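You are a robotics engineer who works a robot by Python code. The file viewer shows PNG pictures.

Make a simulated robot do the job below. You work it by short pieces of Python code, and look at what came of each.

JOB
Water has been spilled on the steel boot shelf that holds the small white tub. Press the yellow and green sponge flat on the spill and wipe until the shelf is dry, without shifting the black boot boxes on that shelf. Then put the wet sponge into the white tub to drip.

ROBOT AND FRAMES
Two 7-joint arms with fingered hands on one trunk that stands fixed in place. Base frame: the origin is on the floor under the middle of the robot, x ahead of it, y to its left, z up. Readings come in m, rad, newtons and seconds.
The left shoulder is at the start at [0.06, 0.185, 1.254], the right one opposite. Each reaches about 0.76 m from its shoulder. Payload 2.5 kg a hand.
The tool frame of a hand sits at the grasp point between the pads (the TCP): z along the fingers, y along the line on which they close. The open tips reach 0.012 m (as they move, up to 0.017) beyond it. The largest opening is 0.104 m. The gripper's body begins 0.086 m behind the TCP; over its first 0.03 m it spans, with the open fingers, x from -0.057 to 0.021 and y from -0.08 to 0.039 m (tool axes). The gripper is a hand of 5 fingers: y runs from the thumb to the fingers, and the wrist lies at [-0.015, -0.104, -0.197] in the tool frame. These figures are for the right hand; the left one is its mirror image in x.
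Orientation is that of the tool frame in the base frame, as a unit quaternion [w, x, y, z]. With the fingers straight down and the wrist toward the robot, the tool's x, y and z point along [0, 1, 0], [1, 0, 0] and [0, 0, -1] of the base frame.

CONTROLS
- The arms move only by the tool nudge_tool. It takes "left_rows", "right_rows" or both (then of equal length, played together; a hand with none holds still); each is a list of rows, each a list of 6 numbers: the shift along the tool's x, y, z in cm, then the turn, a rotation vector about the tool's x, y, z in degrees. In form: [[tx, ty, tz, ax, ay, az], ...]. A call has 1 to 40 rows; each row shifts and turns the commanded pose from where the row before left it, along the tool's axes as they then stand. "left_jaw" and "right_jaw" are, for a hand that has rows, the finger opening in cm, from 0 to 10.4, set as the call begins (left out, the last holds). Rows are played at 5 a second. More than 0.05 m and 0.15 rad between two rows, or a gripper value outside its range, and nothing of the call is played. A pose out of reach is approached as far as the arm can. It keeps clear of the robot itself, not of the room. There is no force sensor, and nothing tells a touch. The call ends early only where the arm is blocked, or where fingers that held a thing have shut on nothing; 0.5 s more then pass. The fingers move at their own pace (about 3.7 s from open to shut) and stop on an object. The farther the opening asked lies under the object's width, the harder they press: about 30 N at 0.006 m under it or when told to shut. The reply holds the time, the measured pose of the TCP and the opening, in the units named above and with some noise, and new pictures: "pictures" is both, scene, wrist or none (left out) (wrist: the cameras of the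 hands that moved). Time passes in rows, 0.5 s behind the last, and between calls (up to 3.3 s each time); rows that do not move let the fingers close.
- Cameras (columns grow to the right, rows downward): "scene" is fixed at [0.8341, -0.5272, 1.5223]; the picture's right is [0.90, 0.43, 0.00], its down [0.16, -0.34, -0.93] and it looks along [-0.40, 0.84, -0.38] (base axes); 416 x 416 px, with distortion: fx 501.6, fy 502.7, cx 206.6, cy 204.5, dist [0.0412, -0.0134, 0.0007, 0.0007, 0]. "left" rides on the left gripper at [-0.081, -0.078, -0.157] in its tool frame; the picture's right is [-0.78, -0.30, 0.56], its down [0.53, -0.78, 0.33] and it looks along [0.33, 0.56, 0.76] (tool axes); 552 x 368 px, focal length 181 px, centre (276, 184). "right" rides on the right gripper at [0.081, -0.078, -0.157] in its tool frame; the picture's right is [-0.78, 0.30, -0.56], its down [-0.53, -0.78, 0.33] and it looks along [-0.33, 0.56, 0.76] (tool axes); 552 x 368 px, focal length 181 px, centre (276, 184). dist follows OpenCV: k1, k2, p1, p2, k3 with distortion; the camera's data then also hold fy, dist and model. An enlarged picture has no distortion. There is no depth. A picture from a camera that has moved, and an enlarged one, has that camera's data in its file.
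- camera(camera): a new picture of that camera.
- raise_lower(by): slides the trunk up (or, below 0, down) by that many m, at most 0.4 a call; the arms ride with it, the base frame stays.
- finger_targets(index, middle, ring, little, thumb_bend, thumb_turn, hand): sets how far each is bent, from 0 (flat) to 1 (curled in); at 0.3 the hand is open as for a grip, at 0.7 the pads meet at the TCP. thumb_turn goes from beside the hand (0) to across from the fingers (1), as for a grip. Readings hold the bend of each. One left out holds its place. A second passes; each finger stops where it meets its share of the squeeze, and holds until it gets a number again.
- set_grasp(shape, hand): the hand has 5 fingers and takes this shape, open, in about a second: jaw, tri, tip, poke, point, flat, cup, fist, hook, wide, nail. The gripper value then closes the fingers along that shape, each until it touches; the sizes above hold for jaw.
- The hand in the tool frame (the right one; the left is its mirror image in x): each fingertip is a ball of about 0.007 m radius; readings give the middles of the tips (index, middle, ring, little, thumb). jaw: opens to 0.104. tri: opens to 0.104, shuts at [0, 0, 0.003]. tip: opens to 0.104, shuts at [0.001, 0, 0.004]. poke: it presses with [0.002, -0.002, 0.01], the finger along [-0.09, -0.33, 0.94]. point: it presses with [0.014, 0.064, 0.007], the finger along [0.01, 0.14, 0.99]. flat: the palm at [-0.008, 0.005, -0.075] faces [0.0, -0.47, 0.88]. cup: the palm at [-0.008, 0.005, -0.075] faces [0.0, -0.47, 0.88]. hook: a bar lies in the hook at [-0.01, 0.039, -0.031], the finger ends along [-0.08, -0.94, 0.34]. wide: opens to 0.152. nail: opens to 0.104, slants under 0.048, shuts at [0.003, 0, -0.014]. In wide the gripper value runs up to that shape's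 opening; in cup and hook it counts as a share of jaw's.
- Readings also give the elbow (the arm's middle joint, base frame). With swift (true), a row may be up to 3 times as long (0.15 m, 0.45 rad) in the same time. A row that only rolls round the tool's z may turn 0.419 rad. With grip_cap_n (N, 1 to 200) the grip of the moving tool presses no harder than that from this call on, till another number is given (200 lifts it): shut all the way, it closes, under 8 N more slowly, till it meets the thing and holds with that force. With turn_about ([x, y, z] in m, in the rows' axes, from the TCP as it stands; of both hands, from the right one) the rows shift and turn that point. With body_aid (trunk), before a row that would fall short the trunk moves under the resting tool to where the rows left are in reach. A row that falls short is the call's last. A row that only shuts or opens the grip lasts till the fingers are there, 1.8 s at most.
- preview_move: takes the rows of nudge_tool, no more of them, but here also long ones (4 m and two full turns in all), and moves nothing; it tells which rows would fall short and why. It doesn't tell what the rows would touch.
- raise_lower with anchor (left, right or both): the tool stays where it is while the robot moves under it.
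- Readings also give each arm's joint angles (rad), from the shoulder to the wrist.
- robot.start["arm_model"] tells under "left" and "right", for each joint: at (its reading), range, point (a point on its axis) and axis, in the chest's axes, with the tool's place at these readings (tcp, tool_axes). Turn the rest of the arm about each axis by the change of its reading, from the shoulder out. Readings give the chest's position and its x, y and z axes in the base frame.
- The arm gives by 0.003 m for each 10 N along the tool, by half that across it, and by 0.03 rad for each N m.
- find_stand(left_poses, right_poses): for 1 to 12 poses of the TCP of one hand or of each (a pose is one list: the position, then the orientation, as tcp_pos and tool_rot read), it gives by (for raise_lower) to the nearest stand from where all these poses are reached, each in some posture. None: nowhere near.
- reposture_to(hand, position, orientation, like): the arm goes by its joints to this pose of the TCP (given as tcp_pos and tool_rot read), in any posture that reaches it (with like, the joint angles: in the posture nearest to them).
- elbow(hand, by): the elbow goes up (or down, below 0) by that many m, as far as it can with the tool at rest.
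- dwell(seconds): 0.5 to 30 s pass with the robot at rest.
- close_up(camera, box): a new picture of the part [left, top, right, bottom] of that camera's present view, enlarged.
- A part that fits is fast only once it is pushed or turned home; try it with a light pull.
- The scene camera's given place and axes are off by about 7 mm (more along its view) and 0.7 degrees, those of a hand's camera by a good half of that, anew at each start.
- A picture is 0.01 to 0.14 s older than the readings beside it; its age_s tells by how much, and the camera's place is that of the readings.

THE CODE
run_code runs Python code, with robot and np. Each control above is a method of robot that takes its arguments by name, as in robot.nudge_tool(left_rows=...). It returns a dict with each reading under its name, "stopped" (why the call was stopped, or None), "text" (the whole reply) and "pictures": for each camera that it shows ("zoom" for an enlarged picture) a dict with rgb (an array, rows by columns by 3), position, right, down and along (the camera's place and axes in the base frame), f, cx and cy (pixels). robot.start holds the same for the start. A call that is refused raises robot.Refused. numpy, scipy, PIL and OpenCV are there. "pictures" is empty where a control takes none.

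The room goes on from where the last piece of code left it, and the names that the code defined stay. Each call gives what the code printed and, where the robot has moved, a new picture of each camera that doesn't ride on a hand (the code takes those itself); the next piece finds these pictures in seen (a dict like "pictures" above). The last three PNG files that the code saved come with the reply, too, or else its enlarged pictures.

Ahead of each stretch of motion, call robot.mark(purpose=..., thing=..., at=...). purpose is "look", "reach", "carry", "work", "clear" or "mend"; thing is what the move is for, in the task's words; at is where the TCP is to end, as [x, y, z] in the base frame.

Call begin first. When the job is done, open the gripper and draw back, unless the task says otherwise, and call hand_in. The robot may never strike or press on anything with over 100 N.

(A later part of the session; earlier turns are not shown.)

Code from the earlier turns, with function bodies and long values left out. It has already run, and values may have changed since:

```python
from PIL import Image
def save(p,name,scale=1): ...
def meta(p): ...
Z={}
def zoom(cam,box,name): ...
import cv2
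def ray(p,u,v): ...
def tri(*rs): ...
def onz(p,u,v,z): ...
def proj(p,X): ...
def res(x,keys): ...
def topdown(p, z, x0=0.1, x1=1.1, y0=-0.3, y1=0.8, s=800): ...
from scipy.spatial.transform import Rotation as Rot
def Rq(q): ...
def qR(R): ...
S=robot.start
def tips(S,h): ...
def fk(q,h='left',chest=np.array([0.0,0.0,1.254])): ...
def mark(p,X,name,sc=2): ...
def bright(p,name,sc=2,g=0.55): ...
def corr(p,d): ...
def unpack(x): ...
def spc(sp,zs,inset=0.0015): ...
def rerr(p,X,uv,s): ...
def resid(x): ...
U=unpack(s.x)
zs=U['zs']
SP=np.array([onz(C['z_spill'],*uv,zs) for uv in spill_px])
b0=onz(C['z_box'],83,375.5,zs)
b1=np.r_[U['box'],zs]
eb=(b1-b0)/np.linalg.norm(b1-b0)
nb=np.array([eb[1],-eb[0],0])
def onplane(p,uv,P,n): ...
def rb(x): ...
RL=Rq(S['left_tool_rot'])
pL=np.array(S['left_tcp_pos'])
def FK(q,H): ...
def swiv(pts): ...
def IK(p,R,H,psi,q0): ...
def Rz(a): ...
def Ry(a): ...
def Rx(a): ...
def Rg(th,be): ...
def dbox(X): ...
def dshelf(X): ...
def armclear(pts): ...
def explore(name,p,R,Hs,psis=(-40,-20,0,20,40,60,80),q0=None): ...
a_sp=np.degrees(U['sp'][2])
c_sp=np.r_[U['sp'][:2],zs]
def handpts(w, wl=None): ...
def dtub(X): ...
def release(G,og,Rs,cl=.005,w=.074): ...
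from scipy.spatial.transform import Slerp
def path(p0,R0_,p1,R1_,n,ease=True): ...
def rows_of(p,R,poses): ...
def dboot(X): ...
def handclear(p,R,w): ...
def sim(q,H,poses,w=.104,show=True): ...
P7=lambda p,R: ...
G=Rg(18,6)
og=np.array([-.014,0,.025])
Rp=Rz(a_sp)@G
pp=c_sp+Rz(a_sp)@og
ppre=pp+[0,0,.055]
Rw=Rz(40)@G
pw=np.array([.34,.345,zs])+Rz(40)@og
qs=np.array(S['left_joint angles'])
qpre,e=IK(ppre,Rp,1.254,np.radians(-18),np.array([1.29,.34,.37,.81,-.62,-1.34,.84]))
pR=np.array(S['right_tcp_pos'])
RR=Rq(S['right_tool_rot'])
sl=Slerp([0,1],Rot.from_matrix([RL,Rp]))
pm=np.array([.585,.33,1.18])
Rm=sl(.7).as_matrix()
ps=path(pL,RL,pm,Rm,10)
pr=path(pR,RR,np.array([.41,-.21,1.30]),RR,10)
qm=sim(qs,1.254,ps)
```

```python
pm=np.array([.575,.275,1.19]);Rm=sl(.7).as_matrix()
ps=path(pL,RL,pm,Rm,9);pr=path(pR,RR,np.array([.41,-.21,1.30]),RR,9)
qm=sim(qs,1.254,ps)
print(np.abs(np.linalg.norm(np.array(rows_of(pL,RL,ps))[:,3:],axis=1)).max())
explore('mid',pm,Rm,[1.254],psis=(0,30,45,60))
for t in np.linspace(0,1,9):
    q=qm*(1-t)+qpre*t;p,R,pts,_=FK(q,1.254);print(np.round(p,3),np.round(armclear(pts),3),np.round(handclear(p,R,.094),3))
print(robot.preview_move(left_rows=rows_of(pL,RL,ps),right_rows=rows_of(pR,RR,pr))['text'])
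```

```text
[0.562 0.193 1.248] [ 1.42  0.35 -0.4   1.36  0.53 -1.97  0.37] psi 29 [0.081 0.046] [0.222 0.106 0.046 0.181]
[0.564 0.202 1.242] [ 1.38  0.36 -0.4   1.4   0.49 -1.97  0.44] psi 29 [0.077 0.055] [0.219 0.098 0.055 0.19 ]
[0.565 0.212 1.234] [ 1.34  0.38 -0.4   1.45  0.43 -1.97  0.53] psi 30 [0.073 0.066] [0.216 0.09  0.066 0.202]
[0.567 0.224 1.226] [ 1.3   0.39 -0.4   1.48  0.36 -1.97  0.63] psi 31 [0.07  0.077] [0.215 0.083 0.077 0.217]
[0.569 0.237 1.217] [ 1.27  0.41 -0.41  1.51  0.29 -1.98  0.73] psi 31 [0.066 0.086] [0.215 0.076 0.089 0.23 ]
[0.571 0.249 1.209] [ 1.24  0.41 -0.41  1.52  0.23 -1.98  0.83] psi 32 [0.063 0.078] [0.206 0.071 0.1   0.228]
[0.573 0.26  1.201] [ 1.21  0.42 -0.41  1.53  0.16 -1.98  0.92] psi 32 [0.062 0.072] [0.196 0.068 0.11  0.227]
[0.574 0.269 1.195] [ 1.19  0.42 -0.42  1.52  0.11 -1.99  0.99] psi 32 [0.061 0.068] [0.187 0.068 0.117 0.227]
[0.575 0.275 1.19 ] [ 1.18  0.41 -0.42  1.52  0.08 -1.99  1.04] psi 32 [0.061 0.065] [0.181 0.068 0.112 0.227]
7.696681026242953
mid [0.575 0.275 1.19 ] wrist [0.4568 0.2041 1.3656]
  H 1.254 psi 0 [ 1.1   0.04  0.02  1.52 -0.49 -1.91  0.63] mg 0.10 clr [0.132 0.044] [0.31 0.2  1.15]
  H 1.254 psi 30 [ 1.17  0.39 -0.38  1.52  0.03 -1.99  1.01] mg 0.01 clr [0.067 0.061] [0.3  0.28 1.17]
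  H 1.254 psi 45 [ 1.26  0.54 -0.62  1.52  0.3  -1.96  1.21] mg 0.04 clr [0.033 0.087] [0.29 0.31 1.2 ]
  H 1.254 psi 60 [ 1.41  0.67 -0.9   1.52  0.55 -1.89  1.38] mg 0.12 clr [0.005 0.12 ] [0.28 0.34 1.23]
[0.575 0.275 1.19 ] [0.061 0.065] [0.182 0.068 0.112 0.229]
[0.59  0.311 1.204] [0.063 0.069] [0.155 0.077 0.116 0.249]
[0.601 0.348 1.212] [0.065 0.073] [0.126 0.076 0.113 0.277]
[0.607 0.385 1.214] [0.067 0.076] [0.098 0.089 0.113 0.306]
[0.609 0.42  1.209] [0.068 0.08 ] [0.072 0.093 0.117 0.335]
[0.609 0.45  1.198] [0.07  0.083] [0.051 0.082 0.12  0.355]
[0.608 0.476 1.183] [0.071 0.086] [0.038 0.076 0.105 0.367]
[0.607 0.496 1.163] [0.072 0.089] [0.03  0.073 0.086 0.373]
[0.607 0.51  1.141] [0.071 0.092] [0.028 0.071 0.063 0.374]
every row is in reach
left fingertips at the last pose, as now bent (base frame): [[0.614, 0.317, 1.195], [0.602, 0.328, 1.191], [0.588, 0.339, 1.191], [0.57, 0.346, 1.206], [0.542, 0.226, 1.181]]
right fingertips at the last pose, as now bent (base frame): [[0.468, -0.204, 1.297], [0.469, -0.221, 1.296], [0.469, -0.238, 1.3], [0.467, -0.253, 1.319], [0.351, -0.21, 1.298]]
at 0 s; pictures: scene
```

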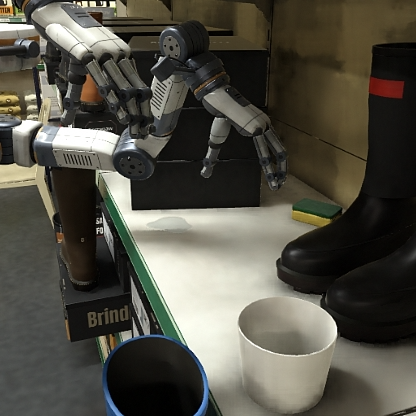

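```python
pm=np.array([.588,.285,1.205]);Rm=sl(.7).as_matrix()
ps=path(pL,RL,pm,Rm,9)
lr,rr=rows_of(pL,RL,ps),rows_of(pR,RR,pr)
t=robot.preview_move(left_rows=lr,right_rows=rr)['text'];print(t[:150])
def status(r):
    global last
    last=r;q=np.array(r['left_joint angles']);H=r['chest position'][2];p=np.array(r['left_tcp_pos']);R=Rq(r['left_tool_rot']);pts=FK(q,H)[2]
    print('t',r['time'],'stopped',r['stopped'],'tcp',p,'w',r['left_width'],'H',H,'q',q,'psi %.0f'%np.degrees(swiv(pts)),'elbow',r['left_elbow'],'clr',np.round(armclear(pts),3),np.round(handclear(p,R,r['left_width']),3),'bend',r['left_bend'])
    return p,R
if t.startswith('every'):
    robot.mark(purpose='reach',thing='yellow and green sponge',at=[float(v) for v in pp])
    r=robot.nudge_tool(left_rows=lr,right_rows=rr,left_jaw=9.0,pictures='wrist')
    status(r);r1=r;print(r['right_tcp_pos'],r['right_joint angles'])
    save(r['pictures']['left'],'a.png',2)
    sim(qs,1.254,ps)
```

```text
every row is in reach
left fingertips at the last pose, as now bent (base frame): [[0.627, 0.327, 1.21], [0.615, 0.338, 1.206], [0.601, 0.349, 1.206],
t 2.2 stopped None tcp [0.5887 0.2854 1.2031] w 0.0898 H 1.2532 q [ 1.248  0.403 -0.417  1.408  0.072 -1.948  1.002] psi 31 elbow [0.3024, 0.2835, 1.1923] clr [0.067 0.08 ] [0.18  0.07  0.111 0.233] bend [0.35, 0.35, 0.35, 0.37, 0.36, 0.98]
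[0.4098, -0.2094, 1.3003] [2.175, 1.016, -1.346, 1.868, -1.536, 1.756, -2.288]
[0.563 0.193 1.249] [ 1.42  0.35 -0.41  1.35  0.53 -1.96  0.36] psi 29 [0.081 0.045] [0.222 0.106 0.045 0.182]
[0.566 0.203 1.245] [ 1.39  0.36 -0.4   1.38  0.49 -1.96  0.43] psi 29 [0.077 0.052] [0.219 0.1   0.053 0.192]
[0.569 0.215 1.239] [ 1.36  0.38 -0.41  1.41  0.43 -1.96  0.52] psi 30 [0.074 0.061] [0.216 0.093 0.061 0.206]
[0.573 0.229 1.232] [ 1.33  0.39 -0.41  1.43  0.36 -1.95  0.61] psi 30 [0.07  0.071] [0.214 0.086 0.071 0.221]
[0.576 0.242 1.226] [ 1.31  0.4  -0.41  1.45  0.3  -1.95  0.71] psi 31 [0.068 0.081] [0.214 0.08  0.081 0.232]
[0.58  0.256 1.219] [ 1.28  0.41 -0.41  1.45  0.23 -1.95  0.8 ] psi 31 [0.066 0.09 ] [0.205 0.075 0.09  0.231]
[0.583 0.268 1.213] [ 1.27  0.41 -0.42  1.44  0.17 -1.95  0.89] psi 32 [0.065 0.086] [0.194 0.073 0.098 0.23 ]
[0.586 0.278 1.208] [ 1.26  0.41 -0.42  1.42  0.12 -1.95  0.96] psi 32 [0.065 0.083] [0.185 0.072 0.105 0.23 ]
[0.588 0.285 1.205] [ 1.25  0.41 -0.42  1.41  0.08 -1.95  1.01] psi 32 [0.065 0.082] [0.178 0.072 0.109 0.231]
at 2 s; pictures: scene, a.png
```

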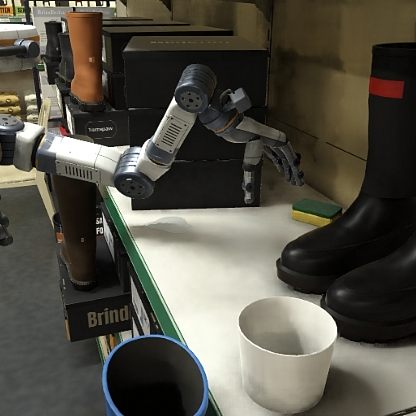

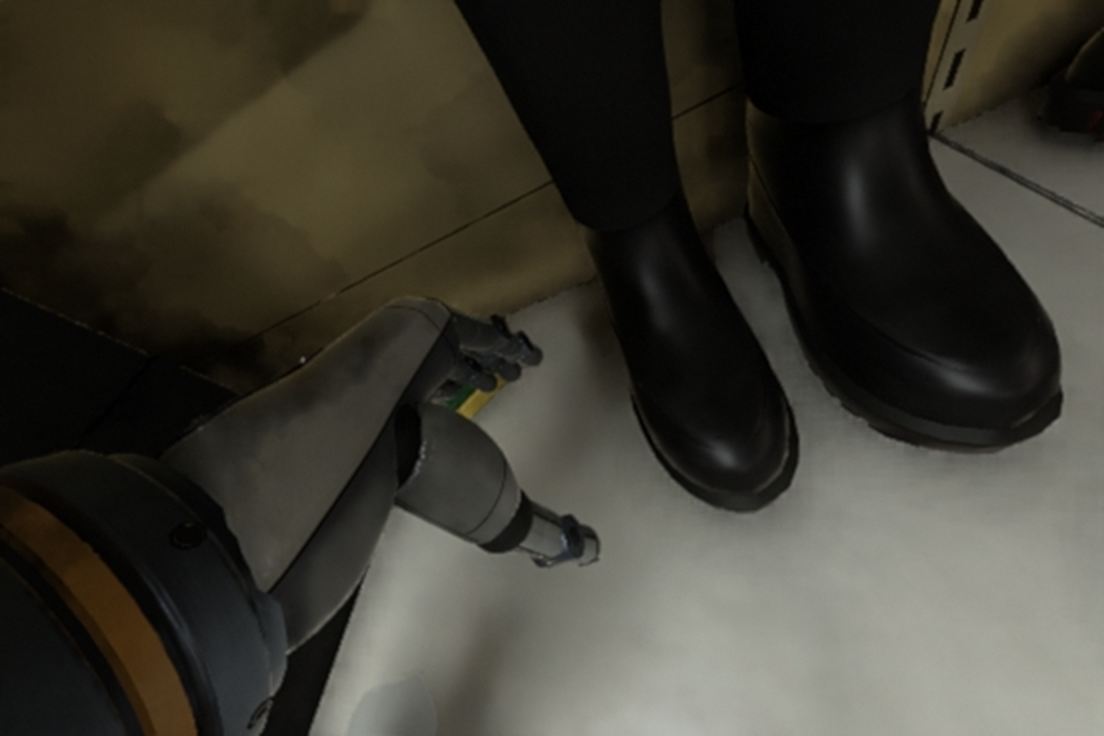

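```python
def over(p,cam,name,sc=2,g=.6,extra=None):
    c=corr(p,U['cam'][cam]);im=cv2.resize(p['rgb'],None,fx=sc,fy=sc,interpolation=cv2.INTER_CUBIC);im=(255*(im/255.)**g).astype(np.uint8)
    cc=spc(U['sp'],zs,0)
    X=np.r_[SP,np.linspace(b0,b1,12),np.linspace(b1,b1+[0,0,.35],12),[cc(i,j,k) for i in(-1,0,1) for j in(-1,1) for k in(0,1)]] if extra is None else extra
    X=X[(X-c['position'])@c['along']>.02]
    for u,v in proj(c,X):
        if abs(u)<5000 and abs(v)<5000:cv2.drawMarker(im,(int((u+.5)*sc-.5),int((v+.5)*sc-.5)),(255,0,0),cv2.MARKER_CROSS,8,1)
    Image.fromarray(im).save(name)
over(zoom('left',[120,270,260,368],'m_spill'),1,'a.png')
over(zoom('left',[200,165,290,225],'m_sp'),1,'b.png')
over(zoom('left',[0,120,150,220],'m_box'),1,'c.png')
for n,k in zip('abc',['m_spill','m_sp','m_box']):over(Z[k],1,n+'.png')
```

```text
m_spill (368, 552, 3) {'position': [0.5697, 0.1777, 1.3627], 'right': [0.5683, -0.7072, -0.4206], 'down': [-0.7878, -0.3201, -0.5261], 'along': [0.2375, 0.6304, -0.7391], 'f': 680.4, 'cx': 598.9, 'cy': -322.9, 'age_s': 0.048}
m_sp (368, 552, 3) {'position': [0.5697, 0.1777, 1.3627], 'right': [0.5683, -0.7072, -0.4206], 'down': [-0.7878, -0.3201, -0.5261], 'along': [0.2375, 0.6304, -0.7391], 'f': 1111.2, 'cx': 466.1, 'cy': 116.5, 'age_s': 0.048}
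m_box (368, 552, 3) {'position': [0.5697, 0.1777, 1.3627], 'right': [0.5683, -0.7072, -0.4206], 'down': [-0.7878, -0.3201, -0.5261], 'along': [0.2375, 0.6304, -0.7391], 'f': 666.7, 'cx': 1015.7, 'cy': 235.5, 'age_s': 0.048}
at 2 s; pictures: a.png, b.png, c.png
```

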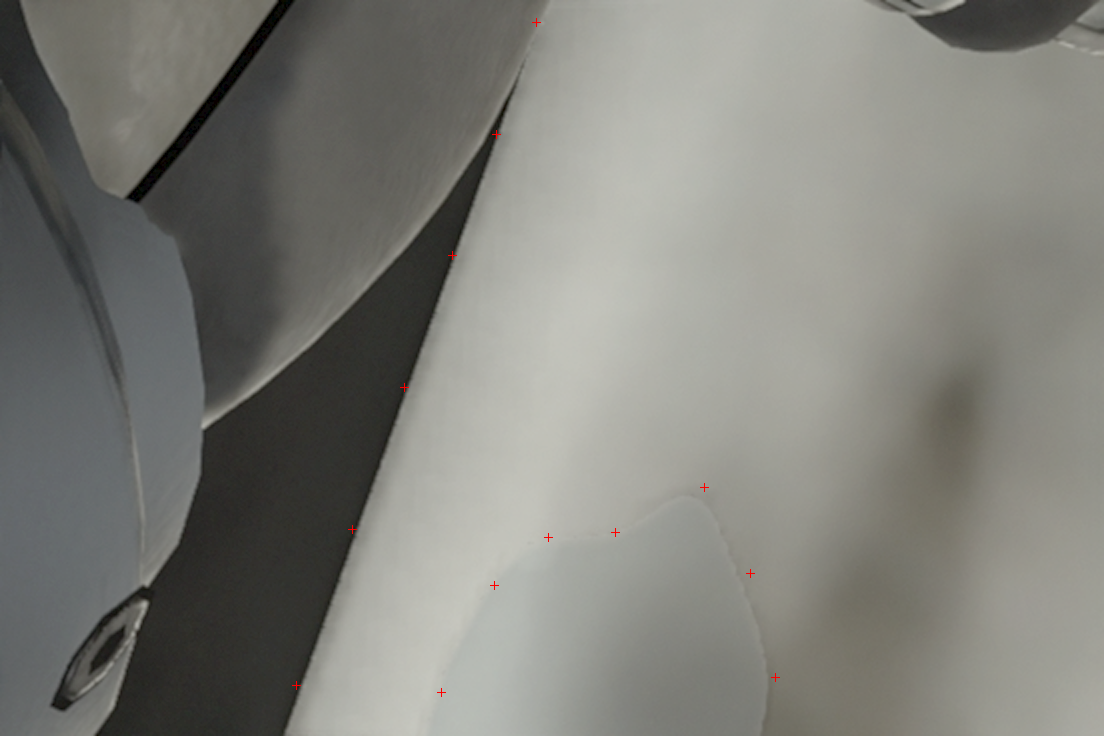

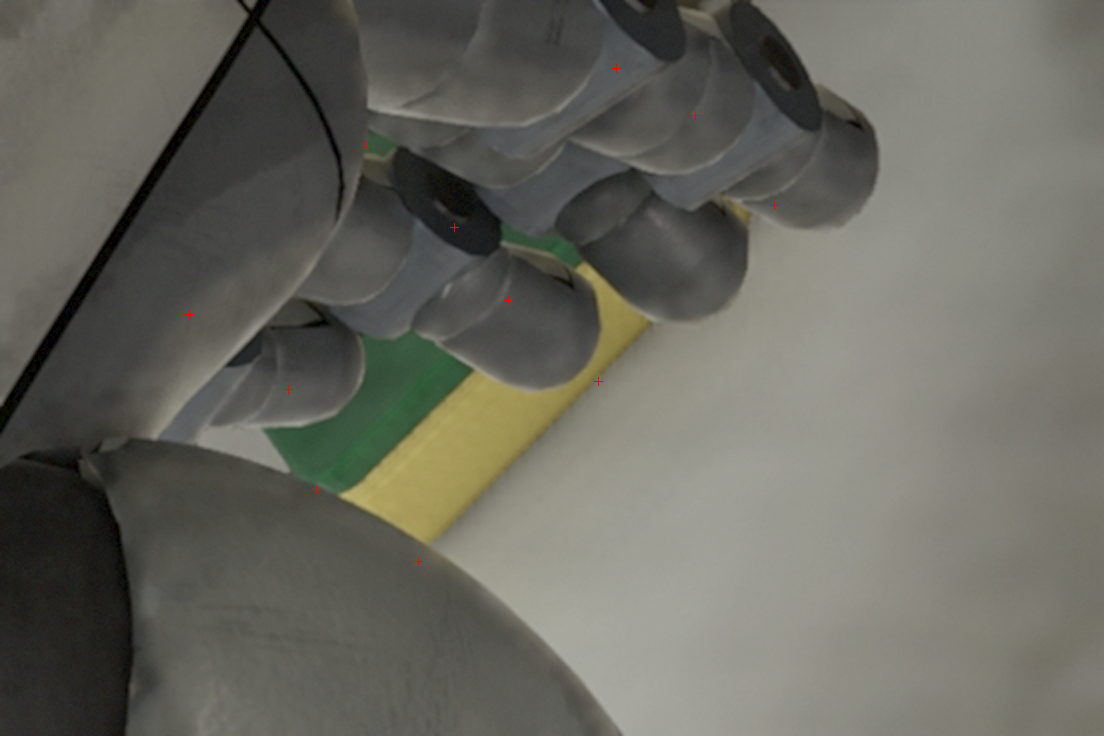

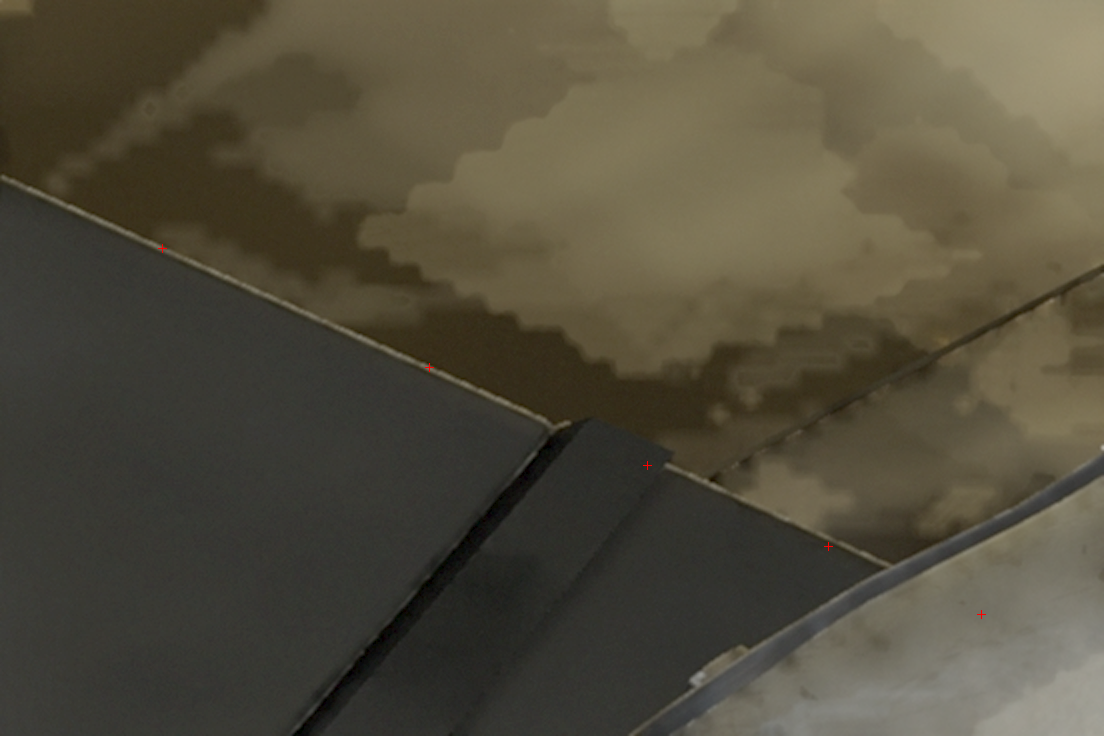

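```python
qm=np.array(last['left_joint angles']);ok=True
for t in np.linspace(0,1,9):
    q=qm*(1-t)+qpre*t;p,R,pts,_=FK(q,1.254);c=min(min(armclear(pts)),min(handclear(p,R,.09)));ok&=c>.02;print(np.round(p,3),round(c,3))
if ok:
    r=robot.reposture_to(hand='left',position=[float(v) for v in ppre],orientation=qR(Rp),like=[float(v) for v in qpre])
    status(r);print(r['text'][:200])
    p=robot.camera(camera='left')['pictures']['left'];over(p,1,'a.png')
    zoom('left',[190,150,340,260],'g_sp');zoom('scene',[255,140,355,240],'g_sc')
    over(Z['g_sp'],1,'b.png');over(Z['g_sc'],0,'c.png',extra=tips(r,'left'));over(p,1,'a.png')
```

```text
[0.588 0.285 1.205] 0.067
[0.601 0.319 1.215] 0.068
[0.609 0.353 1.22 ] 0.069
[0.613 0.388 1.219] 0.07
[0.614 0.42  1.212] 0.07
[0.614 0.45  1.2  ] 0.055
[0.612 0.475 1.184] 0.042
[0.609 0.495 1.163] 0.032
[0.607 0.51  1.141] 0.028
t 4.2 stopped None tcp [0.607  0.5109 1.1402] w 0.0898 H 1.2535 q [ 1.29   0.326  0.4    0.813 -0.651 -1.33   0.822] psi -17 elbow [0.3095, 0.2796, 1.202] clr [0.07 0.09] [0.027 0.072 0.063 0.374] bend [0.35, 0.35, 0.35, 0.37, 0.36, 0.98]
time: 4.2
left_tcp_pos: [0.607, 0.5109, 1.1402]
left_tool_rot: [0.161, 0.109, 0.98, 0.036]
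left_width: 0.0898
left_shape: jaw
left_bend: [0.35, 0.35, 0.35, 0.37, 0.36, 0.98]
left_fingertips: [[-0.0064
g_sp (368, 552, 3) {'position': [0.6165, 0.4113, 1.3069], 'right': [0.8384, -0.4435, -0.3167], 'down': [-0.5426, -0.6251, -0.5611], 'along': [0.0508, 0.6424, -0.7648], 'f': 606.1, 'cx': 312.8, 'cy': 113.7, 'age_s': 0.049}
g_sc (416, 416, 3) {'position': [0.8341, -0.5272, 1.5223], 'right': [0.9034, 0.4288, 0.0], 'down': [0.1627, -0.3429, -0.9252], 'along': [-0.3967, 0.8358, -0.3796], 'f': 2092.7, 'cx': -201.1, 'cy': 268.4, 'age_s': 0.081}
at 4 s; pictures: scene, b.png, c.png, a.png
```

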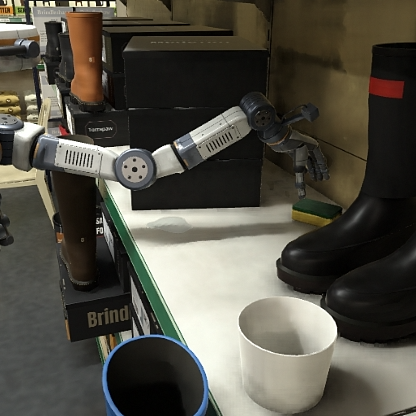

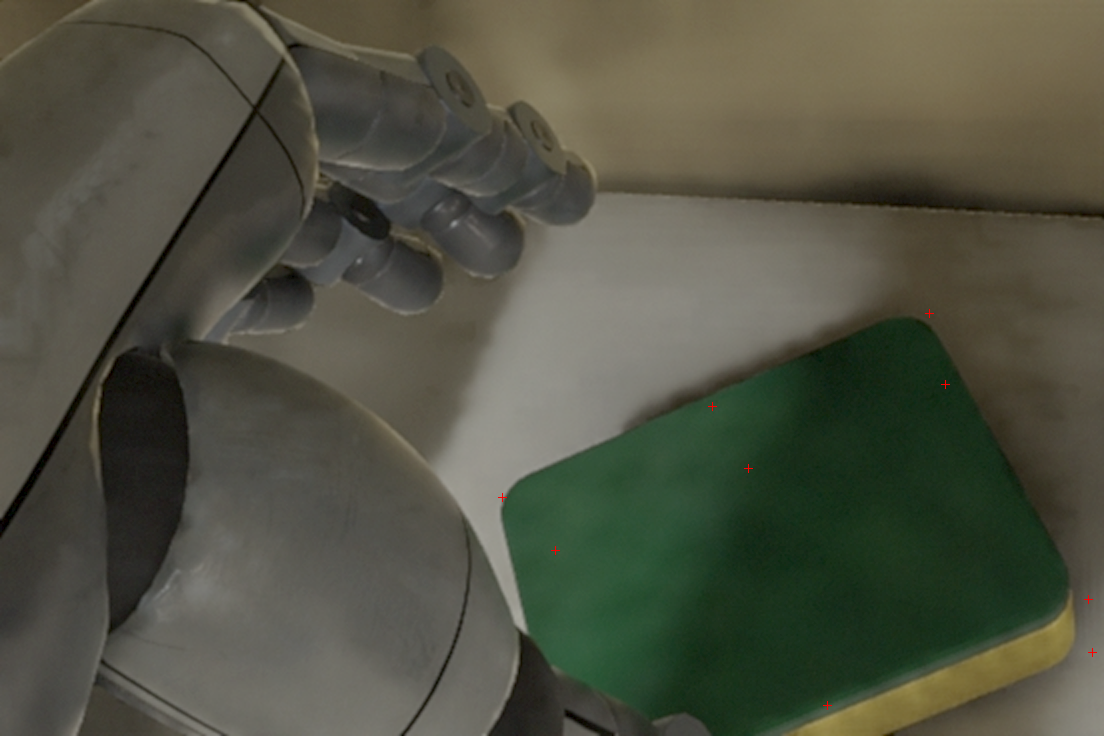

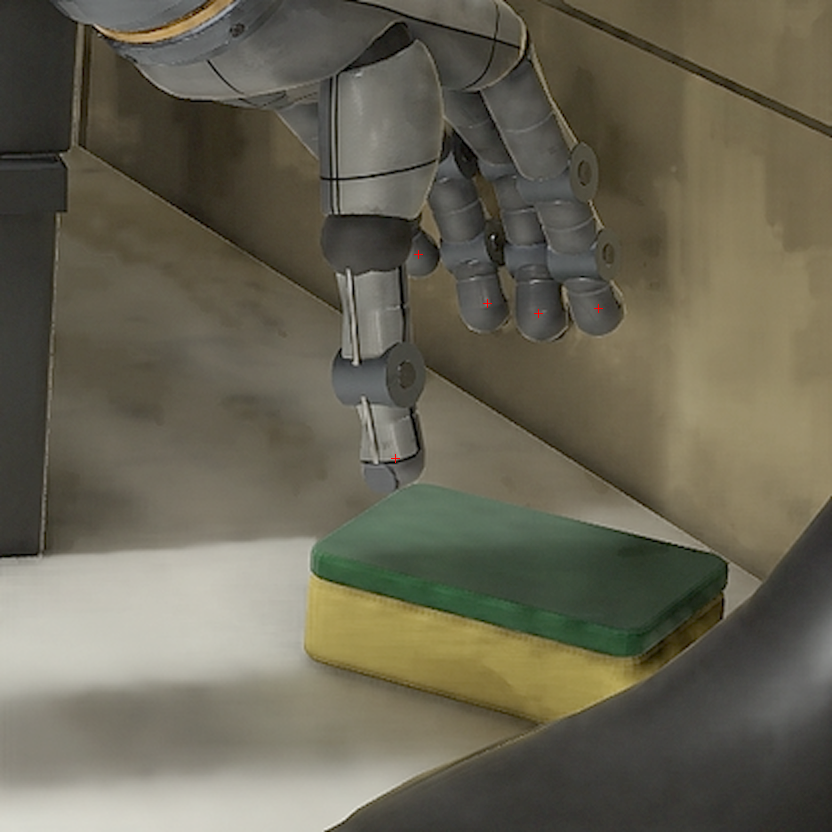

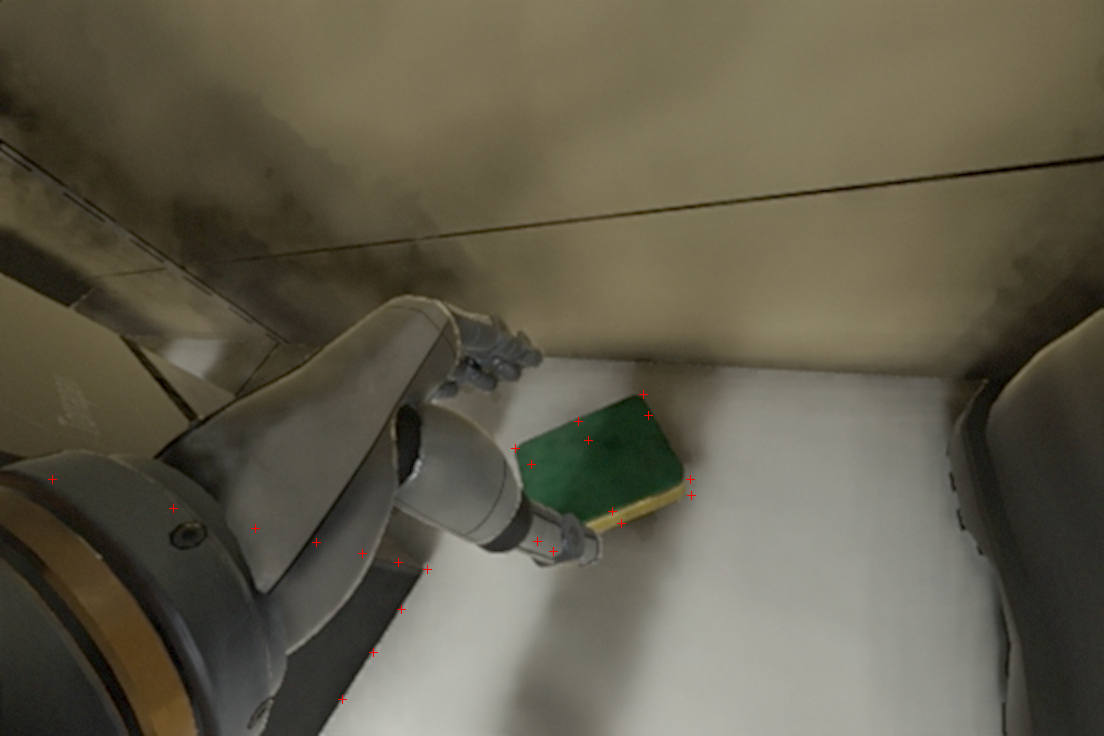

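```python
pp=pp+[-.0003,.001,0]
cmd=[ppre.copy(),Rp.copy()]
def play(ps,**k):
    global cmd
    rows=rows_of(cmd[0],cmd[1],ps)
    t=robot.preview_move(left_rows=rows)['text']
    if not t.startswith('every'):print('NOT PLAYED',t);return None
    r=robot.nudge_tool(left_rows=rows,**k);cmd=[ps[-1][0].copy(),ps[-1][1].copy()]
    p,R=status(r);print(' err mm',np.round((p-cmd[0])*1000,1),'deg',np.round(np.degrees(Rot.from_matrix(R@cmd[1].T).as_rotvec()),2));return r
r=play(path(ppre,Rp,pp,Rp,5))
print(tips(r,'left')-[0,0,zs])
if r['stopped'] is None and np.linalg.norm(np.array(r['left_tcp_pos'])-pp)<.004:
    r=play([(pp,Rp)],left_jaw=4.5,grip_cap_n=15,pictures='wrist')
    print((tips(r,'left')-c_sp)@Rz(a_sp));rg=r
    zoom('left',[200,160,350,270],'h_sp');zoom('scene',[265,160,355,250],'h_sc')
    over(Z['h_sp'],1,'b.png');over(Z['h_sc'],0,'c.png');over(r['pictures']['left'],1,'a.png')
```

```text
t 5.5 stopped None tcp [0.6089 0.5096 1.0845] w 0.0898 H 1.2535 q [ 1.152  0.311  0.429  0.852 -0.625 -1.25   0.86 ] psi -16 elbow [0.3023, 0.2764, 1.1678] clr [0.071 0.056] [0.029 0.069 0.007 0.353] bend [0.35, 0.35, 0.35, 0.37, 0.36, 0.98]
 err mm [ 1.9 -1.2 -1. ] deg [ 0.17 -0.06 -0.1 ]
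[[0.6268 0.5594 0.0275]
 [0.6099 0.5632 0.0222]
 [0.5949 0.5673 0.0217]
 [0.5742 0.5692 0.0321]
 [0.5994 0.4582 0.0151]]
t 7.0 stopped None tcp [0.6054 0.5111 1.0877] w 0.0403 H 1.2535 q [ 1.154  0.311  0.429  0.852 -0.625 -1.251  0.86 ] psi -16 elbow [0.2984, 0.2747, 1.1695] clr [0.071 0.057] [0.026 0.073 0.009 0.356] bend [0.57, 0.55, 0.55, 0.57, 0.55, 1.0]
 err mm [-1.6  0.3  2.2] deg [ 0.17 -0.06 -0.1 ]
[[-0.01    0.026   0.0287]
 [-0.0258  0.0278  0.0241]
 [-0.0429  0.0284  0.0207]
 [-0.0608  0.0286  0.0285]
 [-0.0139 -0.0215  0.024 ]]
h_sp (368, 552, 3) {'position': [0.6149, 0.4114, 1.2518], 'right': [0.839, -0.4413, -0.3183], 'down': [-0.5418, -0.6253, -0.5615], 'along': [0.0488, 0.6435, -0.7638], 'f': 606.1, 'cx': 279.3, 'cy': 80.3, 'age_s': 0.055}
h_sc (416, 416, 3) {'position': [0.8341, -0.5272, 1.5223], 'right': [0.9034, 0.4288, 0.0], 'down': [0.1627, -0.3429, -0.9252], 'along': [-0.3967, 0.8358, -0.3796], 'f': 2326.9, 'cx': -270.3, 'cy': 205.7, 'age_s': 0.053}
at 8 s; pictures: scene, b.png, c.png, a.png
```

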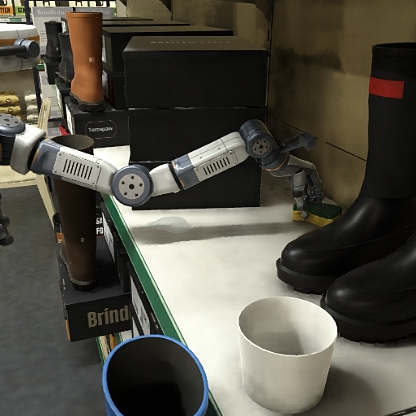

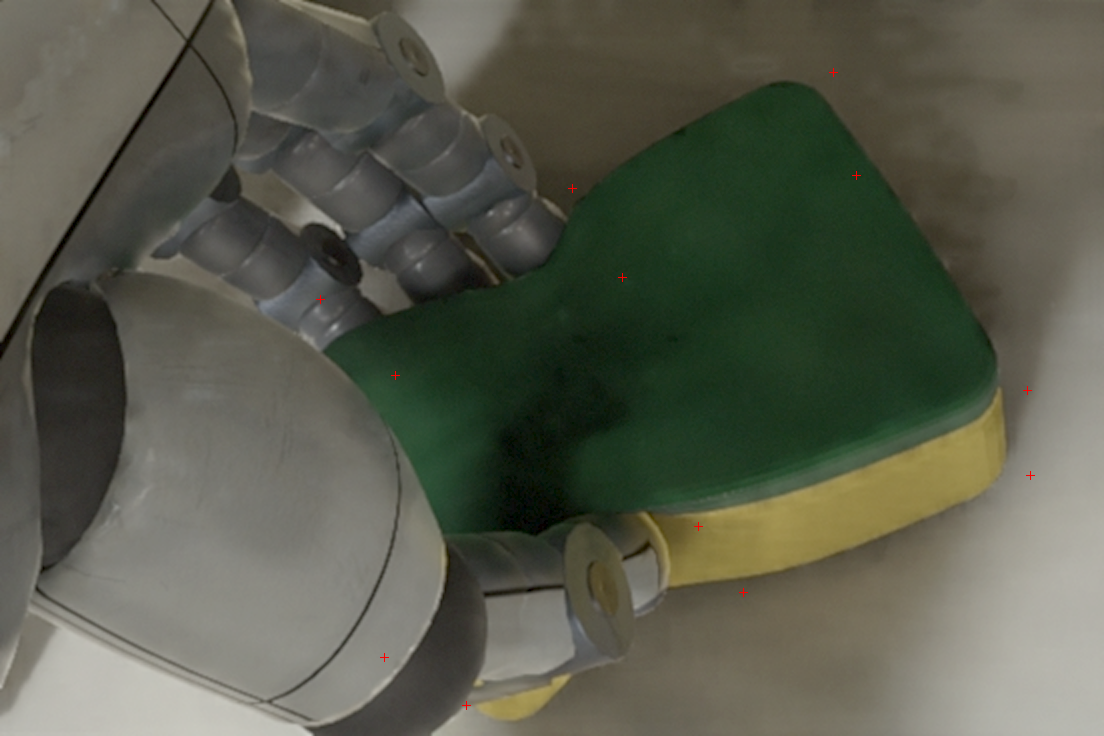

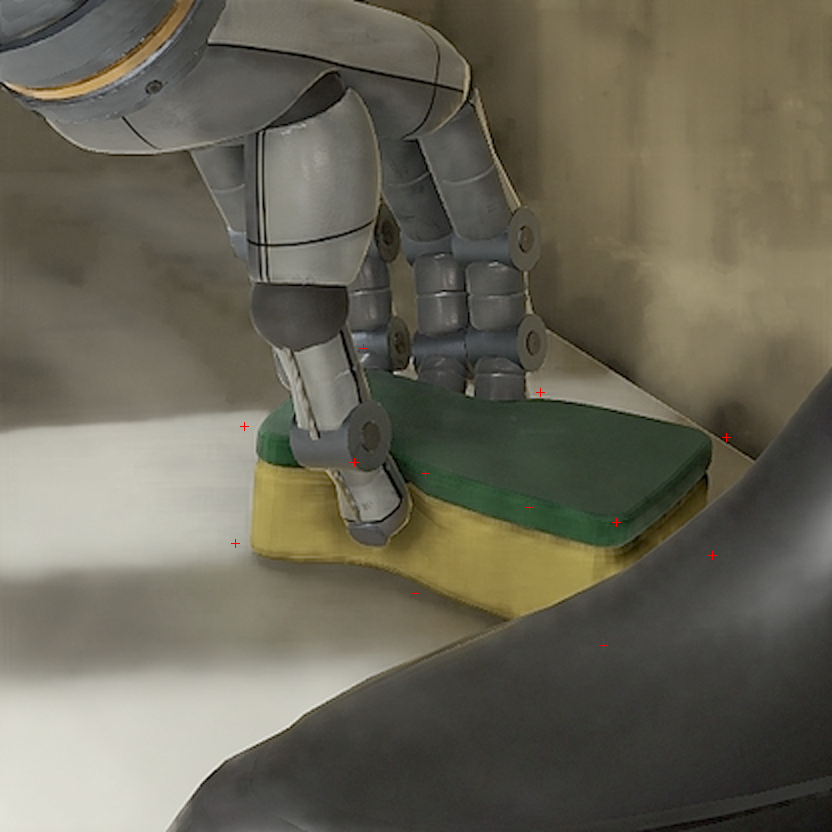

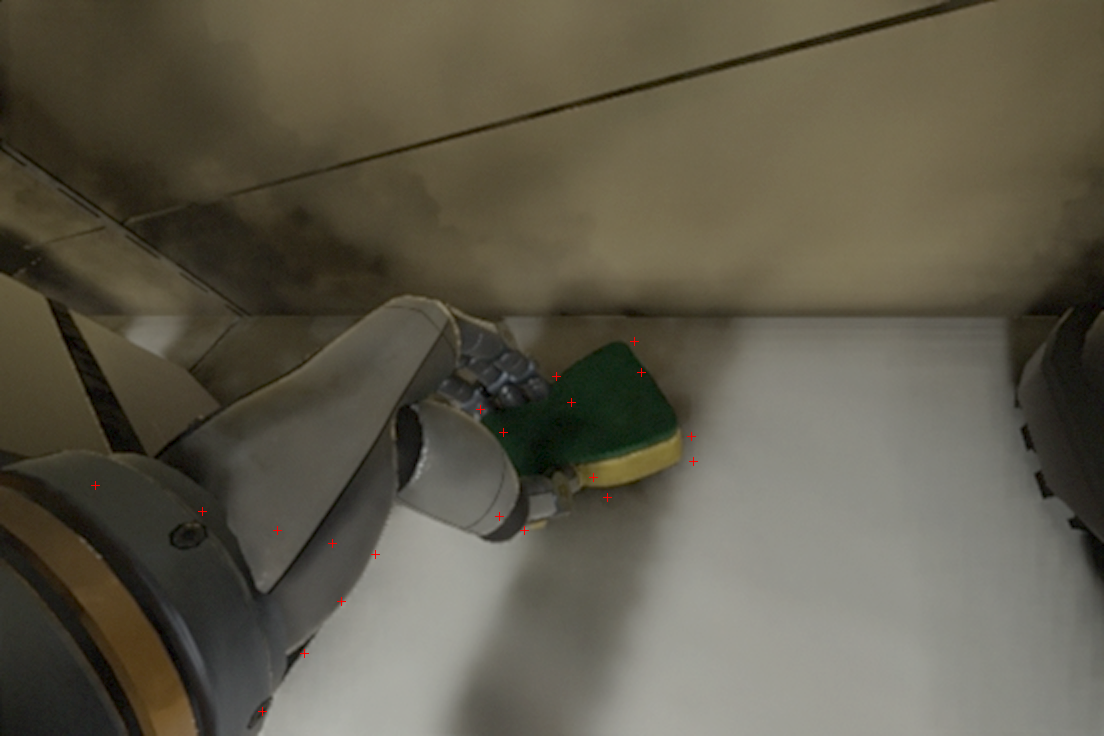

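```python
from scipy.interpolate import PchipInterpolator
from scipy.spatial.transform import RotationSpline
def spline(keys,n,ts=None):
    P=np.array([k[0] for k in keys]);Rs_=Rot.from_matrix([k[1] for k in keys])
    if ts is None:
        d=np.linalg.norm(np.diff(P,axis=0),axis=1)+0.25*(Rs_[1:]*Rs_[:-1].inv()).magnitude();ts=np.r_[0,np.cumsum(d)]/d.sum()
    t=np.arange(1,n+1)/n;t=np.minimum(0.6*t+0.4*(3*t**2-2*t**3),1);ts[-1]=1
    return list(zip(PchipInterpolator(ts,P)(t),RotationSpline(ts,Rs_)(t).as_matrix()))
def wp(s_,d,yaw,dz=0):
    return (b0+eb*s_+nb*d+Rz(yaw)@og+np.array([0,0,dz]),Rz(yaw)@G)
mid=wp(.255,.125,8,.035);print(mid[0])
ps=spline([(pp,Rp),(pp+[0,-.008,.025],Rp),(np.array([.575,.45,1.12]),Rz(-3)@G),mid],10)
q=sim(last['left_joint angles'],1.254,ps,w=.042)
for H in np.linspace(1.29,1.535,7):q=sim(q,H,[mid],w=.042)
ps2=spline([mid,wp(.15,.09,34,.025),wp(.10,.08,38,0)],8)
q=sim(q,1.535,ps2,w=.042)
q=sim(q,1.535,[wp(.06,.075,38),wp(.06,.105,38),wp(.13,.11,38),wp(.13,.07,38)],w=.042)
```

```text
[0.4922 0.3911 1.1205]
[0.607 0.505 1.107] [ 1.19  0.3   0.41  0.87 -0.64 -1.3   0.84] psi -16 [0.075 0.067] [0.029 0.07  0.029 0.357]
[0.605 0.495 1.114] [ 1.19  0.28  0.41  0.92 -0.65 -1.34  0.85] psi -16 [0.08  0.064] [0.032 0.068 0.035 0.35 ]
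[0.597 0.479 1.117] [ 1.15  0.23  0.39  1.02 -0.69 -1.42  0.88] psi -15 [0.089 0.053] [0.03  0.07  0.039 0.338]
[0.584 0.461 1.12 ] [ 1.1   0.18  0.38  1.14 -0.74 -1.51  0.91] psi -15 [0.1  0.04] [0.033 0.075 0.041 0.325]
[0.57  0.445 1.12 ] [ 1.06  0.13  0.36  1.24 -0.8  -1.58  0.95] psi -14 [0.109 0.03 ] [0.043 0.084 0.042 0.315]
[0.555 0.43  1.12 ] [ 1.02  0.09  0.34  1.34 -0.85 -1.65  0.97] psi -14 [0.117 0.022] [0.045 0.095 0.042 0.307]
[0.538 0.417 1.12 ] [ 0.98  0.06  0.32  1.44 -0.89 -1.72  0.97] psi -13 [0.124 0.016] [0.049 0.11  0.042 0.301]
[0.521 0.406 1.12 ] [ 0.93  0.03  0.3   1.53 -0.93 -1.77  0.97] psi -13 [0.13  0.013] [0.051 0.125 0.042 0.297]
[0.505 0.397 1.121] [ 0.9   0.01  0.29  1.62 -0.96 -1.82  0.96] psi -13 [0.135 0.013] [0.051 0.14  0.042 0.296]
[0.492 0.391 1.121] [ 0.87 -0.01  0.28  1.68 -0.99 -1.86  0.95] psi -12 [0.138 0.015] [0.051 0.147 0.042 0.297]
[0.492 0.391 1.121] [ 0.78 -0.03  0.29  1.69 -0.96 -1.79  1.01] psi -13 [0.142 0.036] [0.051 0.147 0.042 0.297]
[0.492 0.391 1.121] [ 0.68 -0.05  0.31  1.68 -0.94 -1.71  1.09] psi -13 [0.143 0.062] [0.051 0.147 0.042 0.297]
[0.492 0.391 1.121] [ 0.59 -0.06  0.33  1.64 -0.91 -1.62  1.17] psi -14 [0.144 0.091] [0.051 0.147 0.042 0.297]
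[0.492 0.391 1.121] [ 0.52 -0.07  0.34  1.58 -0.9  -1.53  1.26] psi -14 [0.141 0.121] [0.051 0.147 0.042 0.297]
[0.492 0.391 1.121] [ 0.47 -0.07  0.35  1.5  -0.89 -1.44  1.36] psi -14 [0.138 0.15 ] [0.051 0.147 0.042 0.297]
[0.492 0.391 1.121] [ 0.43 -0.06  0.36  1.39 -0.89 -1.34  1.46] psi -13 [0.135 0.167] [0.051 0.147 0.042 0.297]
[0.492 0.391 1.121] [ 0.42 -0.05  0.36  1.25 -0.9  -1.24  1.58] psi -13 [0.132 0.153] [0.051 0.147 0.042 0.297]
[0.482 0.39  1.12 ] [ 0.41 -0.07  0.37  1.27 -0.94 -1.28  1.62] psi -14 [0.136 0.155] [0.049 0.154 0.042 0.299]
[0.467 0.387 1.12 ] [ 0.4  -0.09  0.38  1.3  -0.98 -1.33  1.68] psi -15 [0.141 0.157] [0.046 0.162 0.041 0.303]
[0.448 0.382 1.118] [ 0.38 -0.13  0.39  1.33 -1.02 -1.39  1.74] psi -17 [0.147 0.159] [0.044 0.171 0.04  0.308]
[0.426 0.376 1.116] [ 0.35 -0.16  0.4   1.37 -1.06 -1.45  1.8 ] psi -19 [0.153 0.162] [0.04  0.185 0.038 0.31 ]
[0.403 0.369 1.113] [ 0.3  -0.2   0.41  1.43 -1.1  -1.5   1.85] psi -21 [0.158 0.164] [0.036 0.197 0.035 0.313]
[0.38  0.362 1.109] [ 0.25 -0.24  0.41  1.49 -1.12 -1.53  1.89] psi -23 [0.16  0.166] [0.031 0.207 0.03  0.319]
[0.357 0.354 1.097] [ 0.18 -0.27  0.41  1.53 -1.13 -1.52  1.93] psi -25 [0.161 0.167] [0.028 0.214 0.019 0.325]
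[0.338 0.348 1.086] [ 0.13 -0.3   0.41  1.56 -1.13 -1.51  1.97] psi -26 [0.162 0.156] [0.025 0.219 0.007 0.33 ]
[0.301 0.332 1.086] [-0.01 -0.37  0.38  1.7  -1.14 -1.49  1.96] psi -29 [0.164 0.158] [0.02  0.249 0.007 0.353]
[0.315 0.306 1.086] [ 0.02 -0.41  0.34  1.65 -1.2  -1.53  2.02] psi -33 [0.192 0.159] [0.05  0.236 0.007 0.326]
[0.379 0.336 1.086] [ 0.27 -0.28  0.4   1.37 -1.16 -1.53  2.04] psi -27 [0.18  0.156] [0.055 0.186 0.007 0.292]
[0.359 0.371 1.086] [ 0.22 -0.23  0.45  1.45 -1.11 -1.49  1.96] psi -23 [0.15  0.156] [0.015 0.206 0.007 0.326]
at 8 s; pictures: none, as the robot has not moved
```

```python
mid=(np.array([.572,.44,1.135]),Rz(-3)@G)
ps=spline([(pp,Rp),(pp+[0,-.008,.028],Rp),mid],7)
q=sim(last['left_joint angles'],1.254,ps,w=.042)
for H in np.linspace(1.29,1.53,4):q=sim(q,H,[mid],w=.042)
robot.mark(purpose='carry',thing='yellow and green sponge',at=[float(v) for v in wp(.09,.086,42)[0]])
r=play(ps,pictures='wrist')
save(r['pictures']['left'],'a.png',2);zoom('scene',[230,130,340,240],'b');save(Z['b'],'b.png',2)
```

```text
[0.607 0.507 1.103] [ 1.19  0.31  0.42  0.86 -0.63 -1.29  0.85] psi -16 [0.073 0.065] [0.029 0.07  0.024 0.357]
[0.607 0.501 1.116] [ 1.21  0.3   0.41  0.88 -0.65 -1.33  0.84] psi -16 [0.077 0.069] [0.031 0.069 0.037 0.356]
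[0.604 0.491 1.123] [ 1.2   0.27  0.4   0.93 -0.67 -1.37  0.86] psi -16 [0.082 0.067] [0.033 0.067 0.045 0.35 ]
[0.598 0.479 1.129] [ 1.18  0.24  0.38  1.   -0.7  -1.43  0.88] psi -15 [0.089 0.062] [0.031 0.068 0.05  0.343]
[0.59  0.465 1.133] [ 1.15  0.2   0.37  1.09 -0.74 -1.5   0.9 ] psi -15 [0.097 0.054] [0.033 0.072 0.054 0.334]
[0.58  0.451 1.135] [ 1.12  0.16  0.36  1.17 -0.77 -1.56  0.92] psi -15 [0.104 0.045] [0.04  0.078 0.056 0.325]
[0.572 0.44  1.135] [ 1.09  0.13  0.34  1.24 -0.79 -1.61  0.92] psi -14 [0.11  0.038] [0.047 0.084 0.056 0.317]
[0.572 0.44  1.135] [ 1.    0.12  0.36  1.26 -0.78 -1.55  0.96] psi -14 [0.111 0.053] [0.047 0.084 0.056 0.317]
[0.572 0.44  1.135] [ 0.84  0.1   0.4   1.23 -0.76 -1.4   1.07] psi -13 [0.109 0.1  ] [0.047 0.084 0.056 0.317]
[0.572 0.44  1.135] [ 0.74  0.1   0.41  1.09 -0.76 -1.21  1.22] psi -12 [0.104 0.16 ] [0.047 0.084 0.056 0.317]
[0.572 0.44  1.135] [ 0.72  0.13  0.4   0.8  -0.82 -0.99  1.45] psi -10 [0.094 0.115] [0.047 0.084 0.056 0.317]
t 9.5 stopped None tcp [0.5721 0.4402 1.1357] w 0.04 H 1.2551 q [ 1.065  0.206  0.237  1.248 -0.681 -1.66   0.979] psi -6 elbow [0.2987, 0.2443, 1.1436] clr [0.096 0.034] [0.047 0.084 0.057 0.317] bend [0.55, 0.56, 0.59, 0.61, 0.51, 1.0]
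 err mm [0.1 0.2 0.7] deg [ 0.18  0.06 -0.08]
b (416, 416, 3) {'position': [0.8341, -0.5272, 1.5223], 'right': [0.9034, 0.4288, 0.0], 'down': [0.1627, -0.3429, -0.9252], 'along': [-0.3967, 0.8358, -0.3796], 'f': 1902.7, 'cx': -88.7, 'cy': 281.7, 'age_s': 0.098}
at 9 s; pictures: scene, a.png, b.png
```

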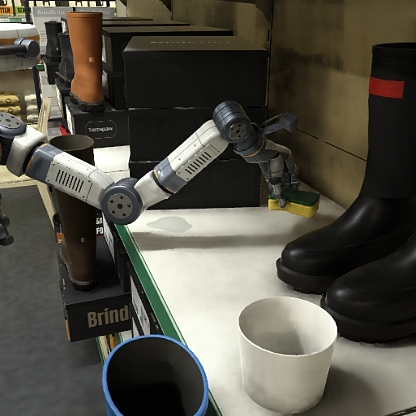

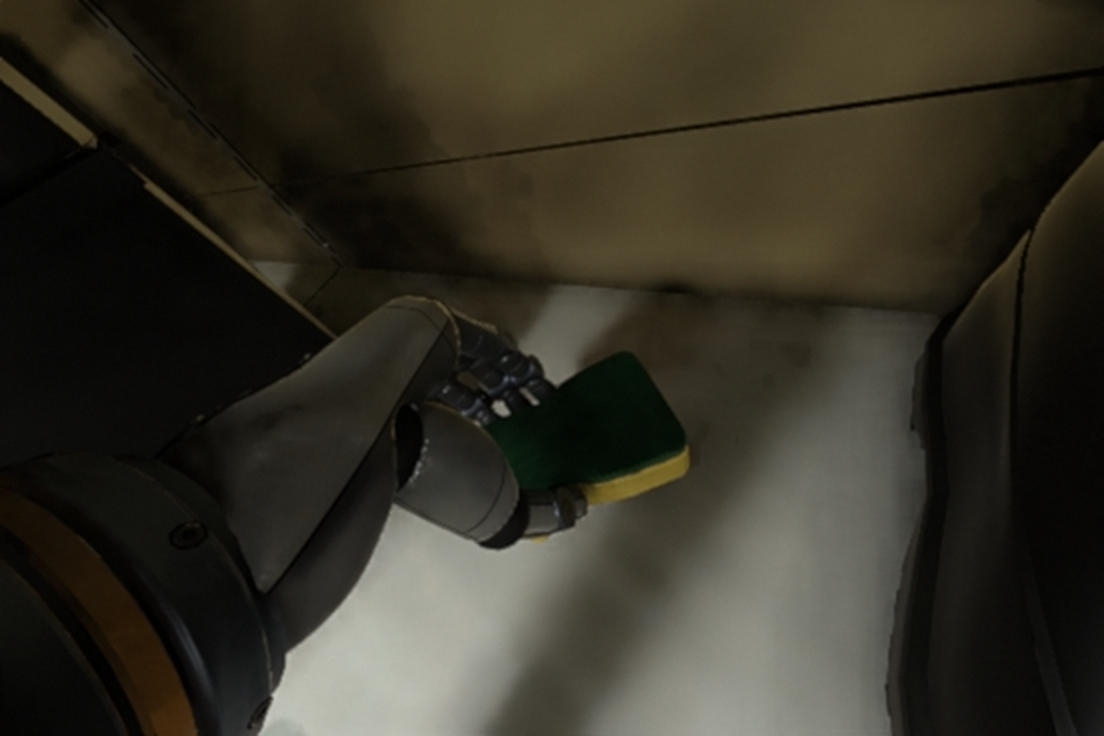

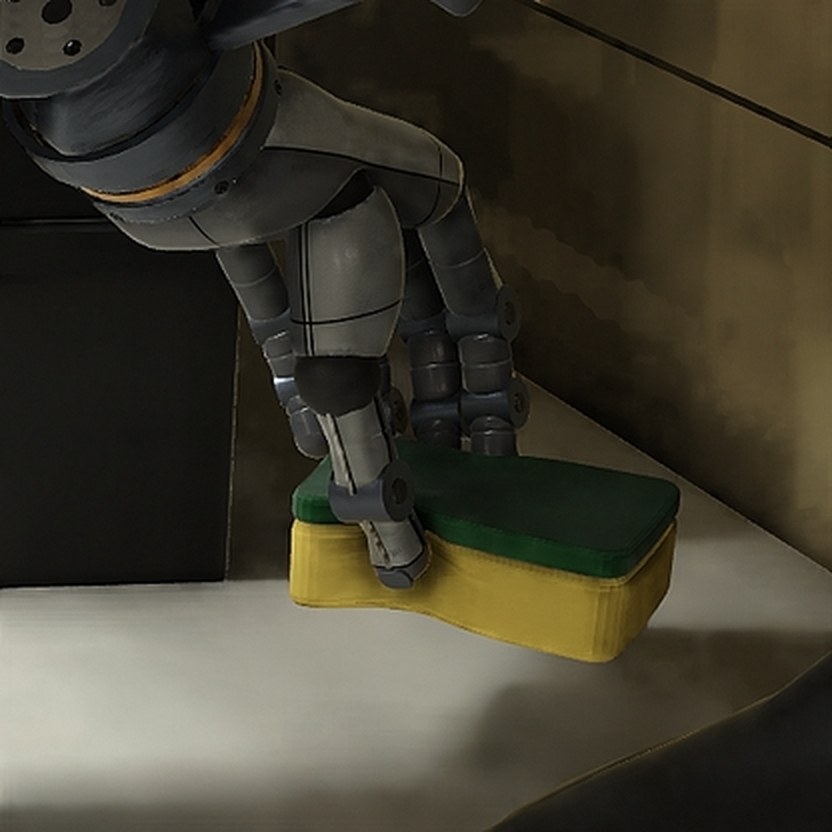

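```python
explore('mid',mid[0],mid[1],[1.3,1.4,1.53],psis=(0,15,30,45))
# right arm: minimum-norm prediction of its first move
q=np.array(S['right_joint angles'])
for p,R in pr:
    for _ in range(30):
        t,r_,pts,ax=fk(q,'right');e=np.r_[p-t,Rot.from_matrix(R@r_.T).as_rotvec()];J=np.r_[np.cross(ax,t-pts).T,ax.T];q=q+.4*np.linalg.pinv(J)@e
print(q,last['right_joint angles'],np.degrees(swiv(pts)),np.degrees(swiv(fk(last['right_joint angles'],'right')[2])))
```

```text
mid [0.572 0.44  1.135] wrist [0.4905 0.3216 1.3059]
  H 1.3 psi 0 [ 0.94  0.25  0.18  1.26 -0.58 -1.62  1.09] mg 0.38 clr [0.08  0.052] [0.28 0.26 1.16]
  H 1.3 psi 15 [ 0.93  0.4  -0.03  1.26 -0.36 -1.69  1.23] mg 0.31 clr [0.045 0.057] [0.27 0.29 1.17]
  H 1.3 psi 30 [ 0.96  0.55 -0.26  1.26 -0.13 -1.73  1.38] mg 0.28 clr [0.012 0.071] [0.26 0.32 1.18]
  H 1.3 psi 45 [ 1.03  0.69 -0.51  1.26  0.11 -1.73  1.54] mg 0.27 clr [-0.017  0.093] [0.25 0.35 1.2 ]
  H 1.4 psi 0 [ 0.76  0.21  0.22  1.19 -0.59 -1.41  1.23] mg 0.60 clr [0.078 0.115] [0.25 0.25 1.22]
  H 1.4 psi 15 [ 0.74  0.36  0.01  1.19 -0.39 -1.48  1.36] mg 0.53 clr [0.044 0.117] [0.25 0.28 1.23]
  H 1.4 psi 30 [ 0.76  0.5  -0.22  1.19 -0.18 -1.52  1.5 ] mg 0.48 clr [0.012 0.129] [0.24 0.31 1.24]
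  H 1.4 psi 45 [ 0.82  0.64 -0.47  1.19  0.02 -1.53  1.65] mg 0.47 clr [-0.015  0.15 ] [0.23 0.34 1.26]
  H 1.53 psi 0 [ 0.7   0.2   0.23  0.8  -0.69 -1.04  1.52] mg 0.60 clr [0.079 0.112] [0.24 0.24 1.34]
  H 1.53 psi 15 [ 0.68  0.3  -0.01  0.8  -0.49 -1.1   1.61] mg 0.70 clr [0.057 0.107] [0.24 0.26 1.34]
  H 1.53 psi 30 [ 0.7   0.4  -0.25  0.8  -0.3  -1.14  1.72] mg 0.76 clr [0.036 0.099] [0.24 0.28 1.35]
  H 1.53 psi 45 [ 0.74  0.49 -0.51  0.8  -0.11 -1.16  1.83] mg 0.76 clr [0.018 0.089] [0.24 0.3  1.36]
[ 2.0609  0.9956 -1.202   1.8636 -1.5825  1.8226 -2.2896] [2.173, 1.014, -1.347, 1.869, -1.538, 1.756, -2.285] -72.089697473411 -76.85781288389333
at 9 s; pictures: none, as the robot has not moved
```

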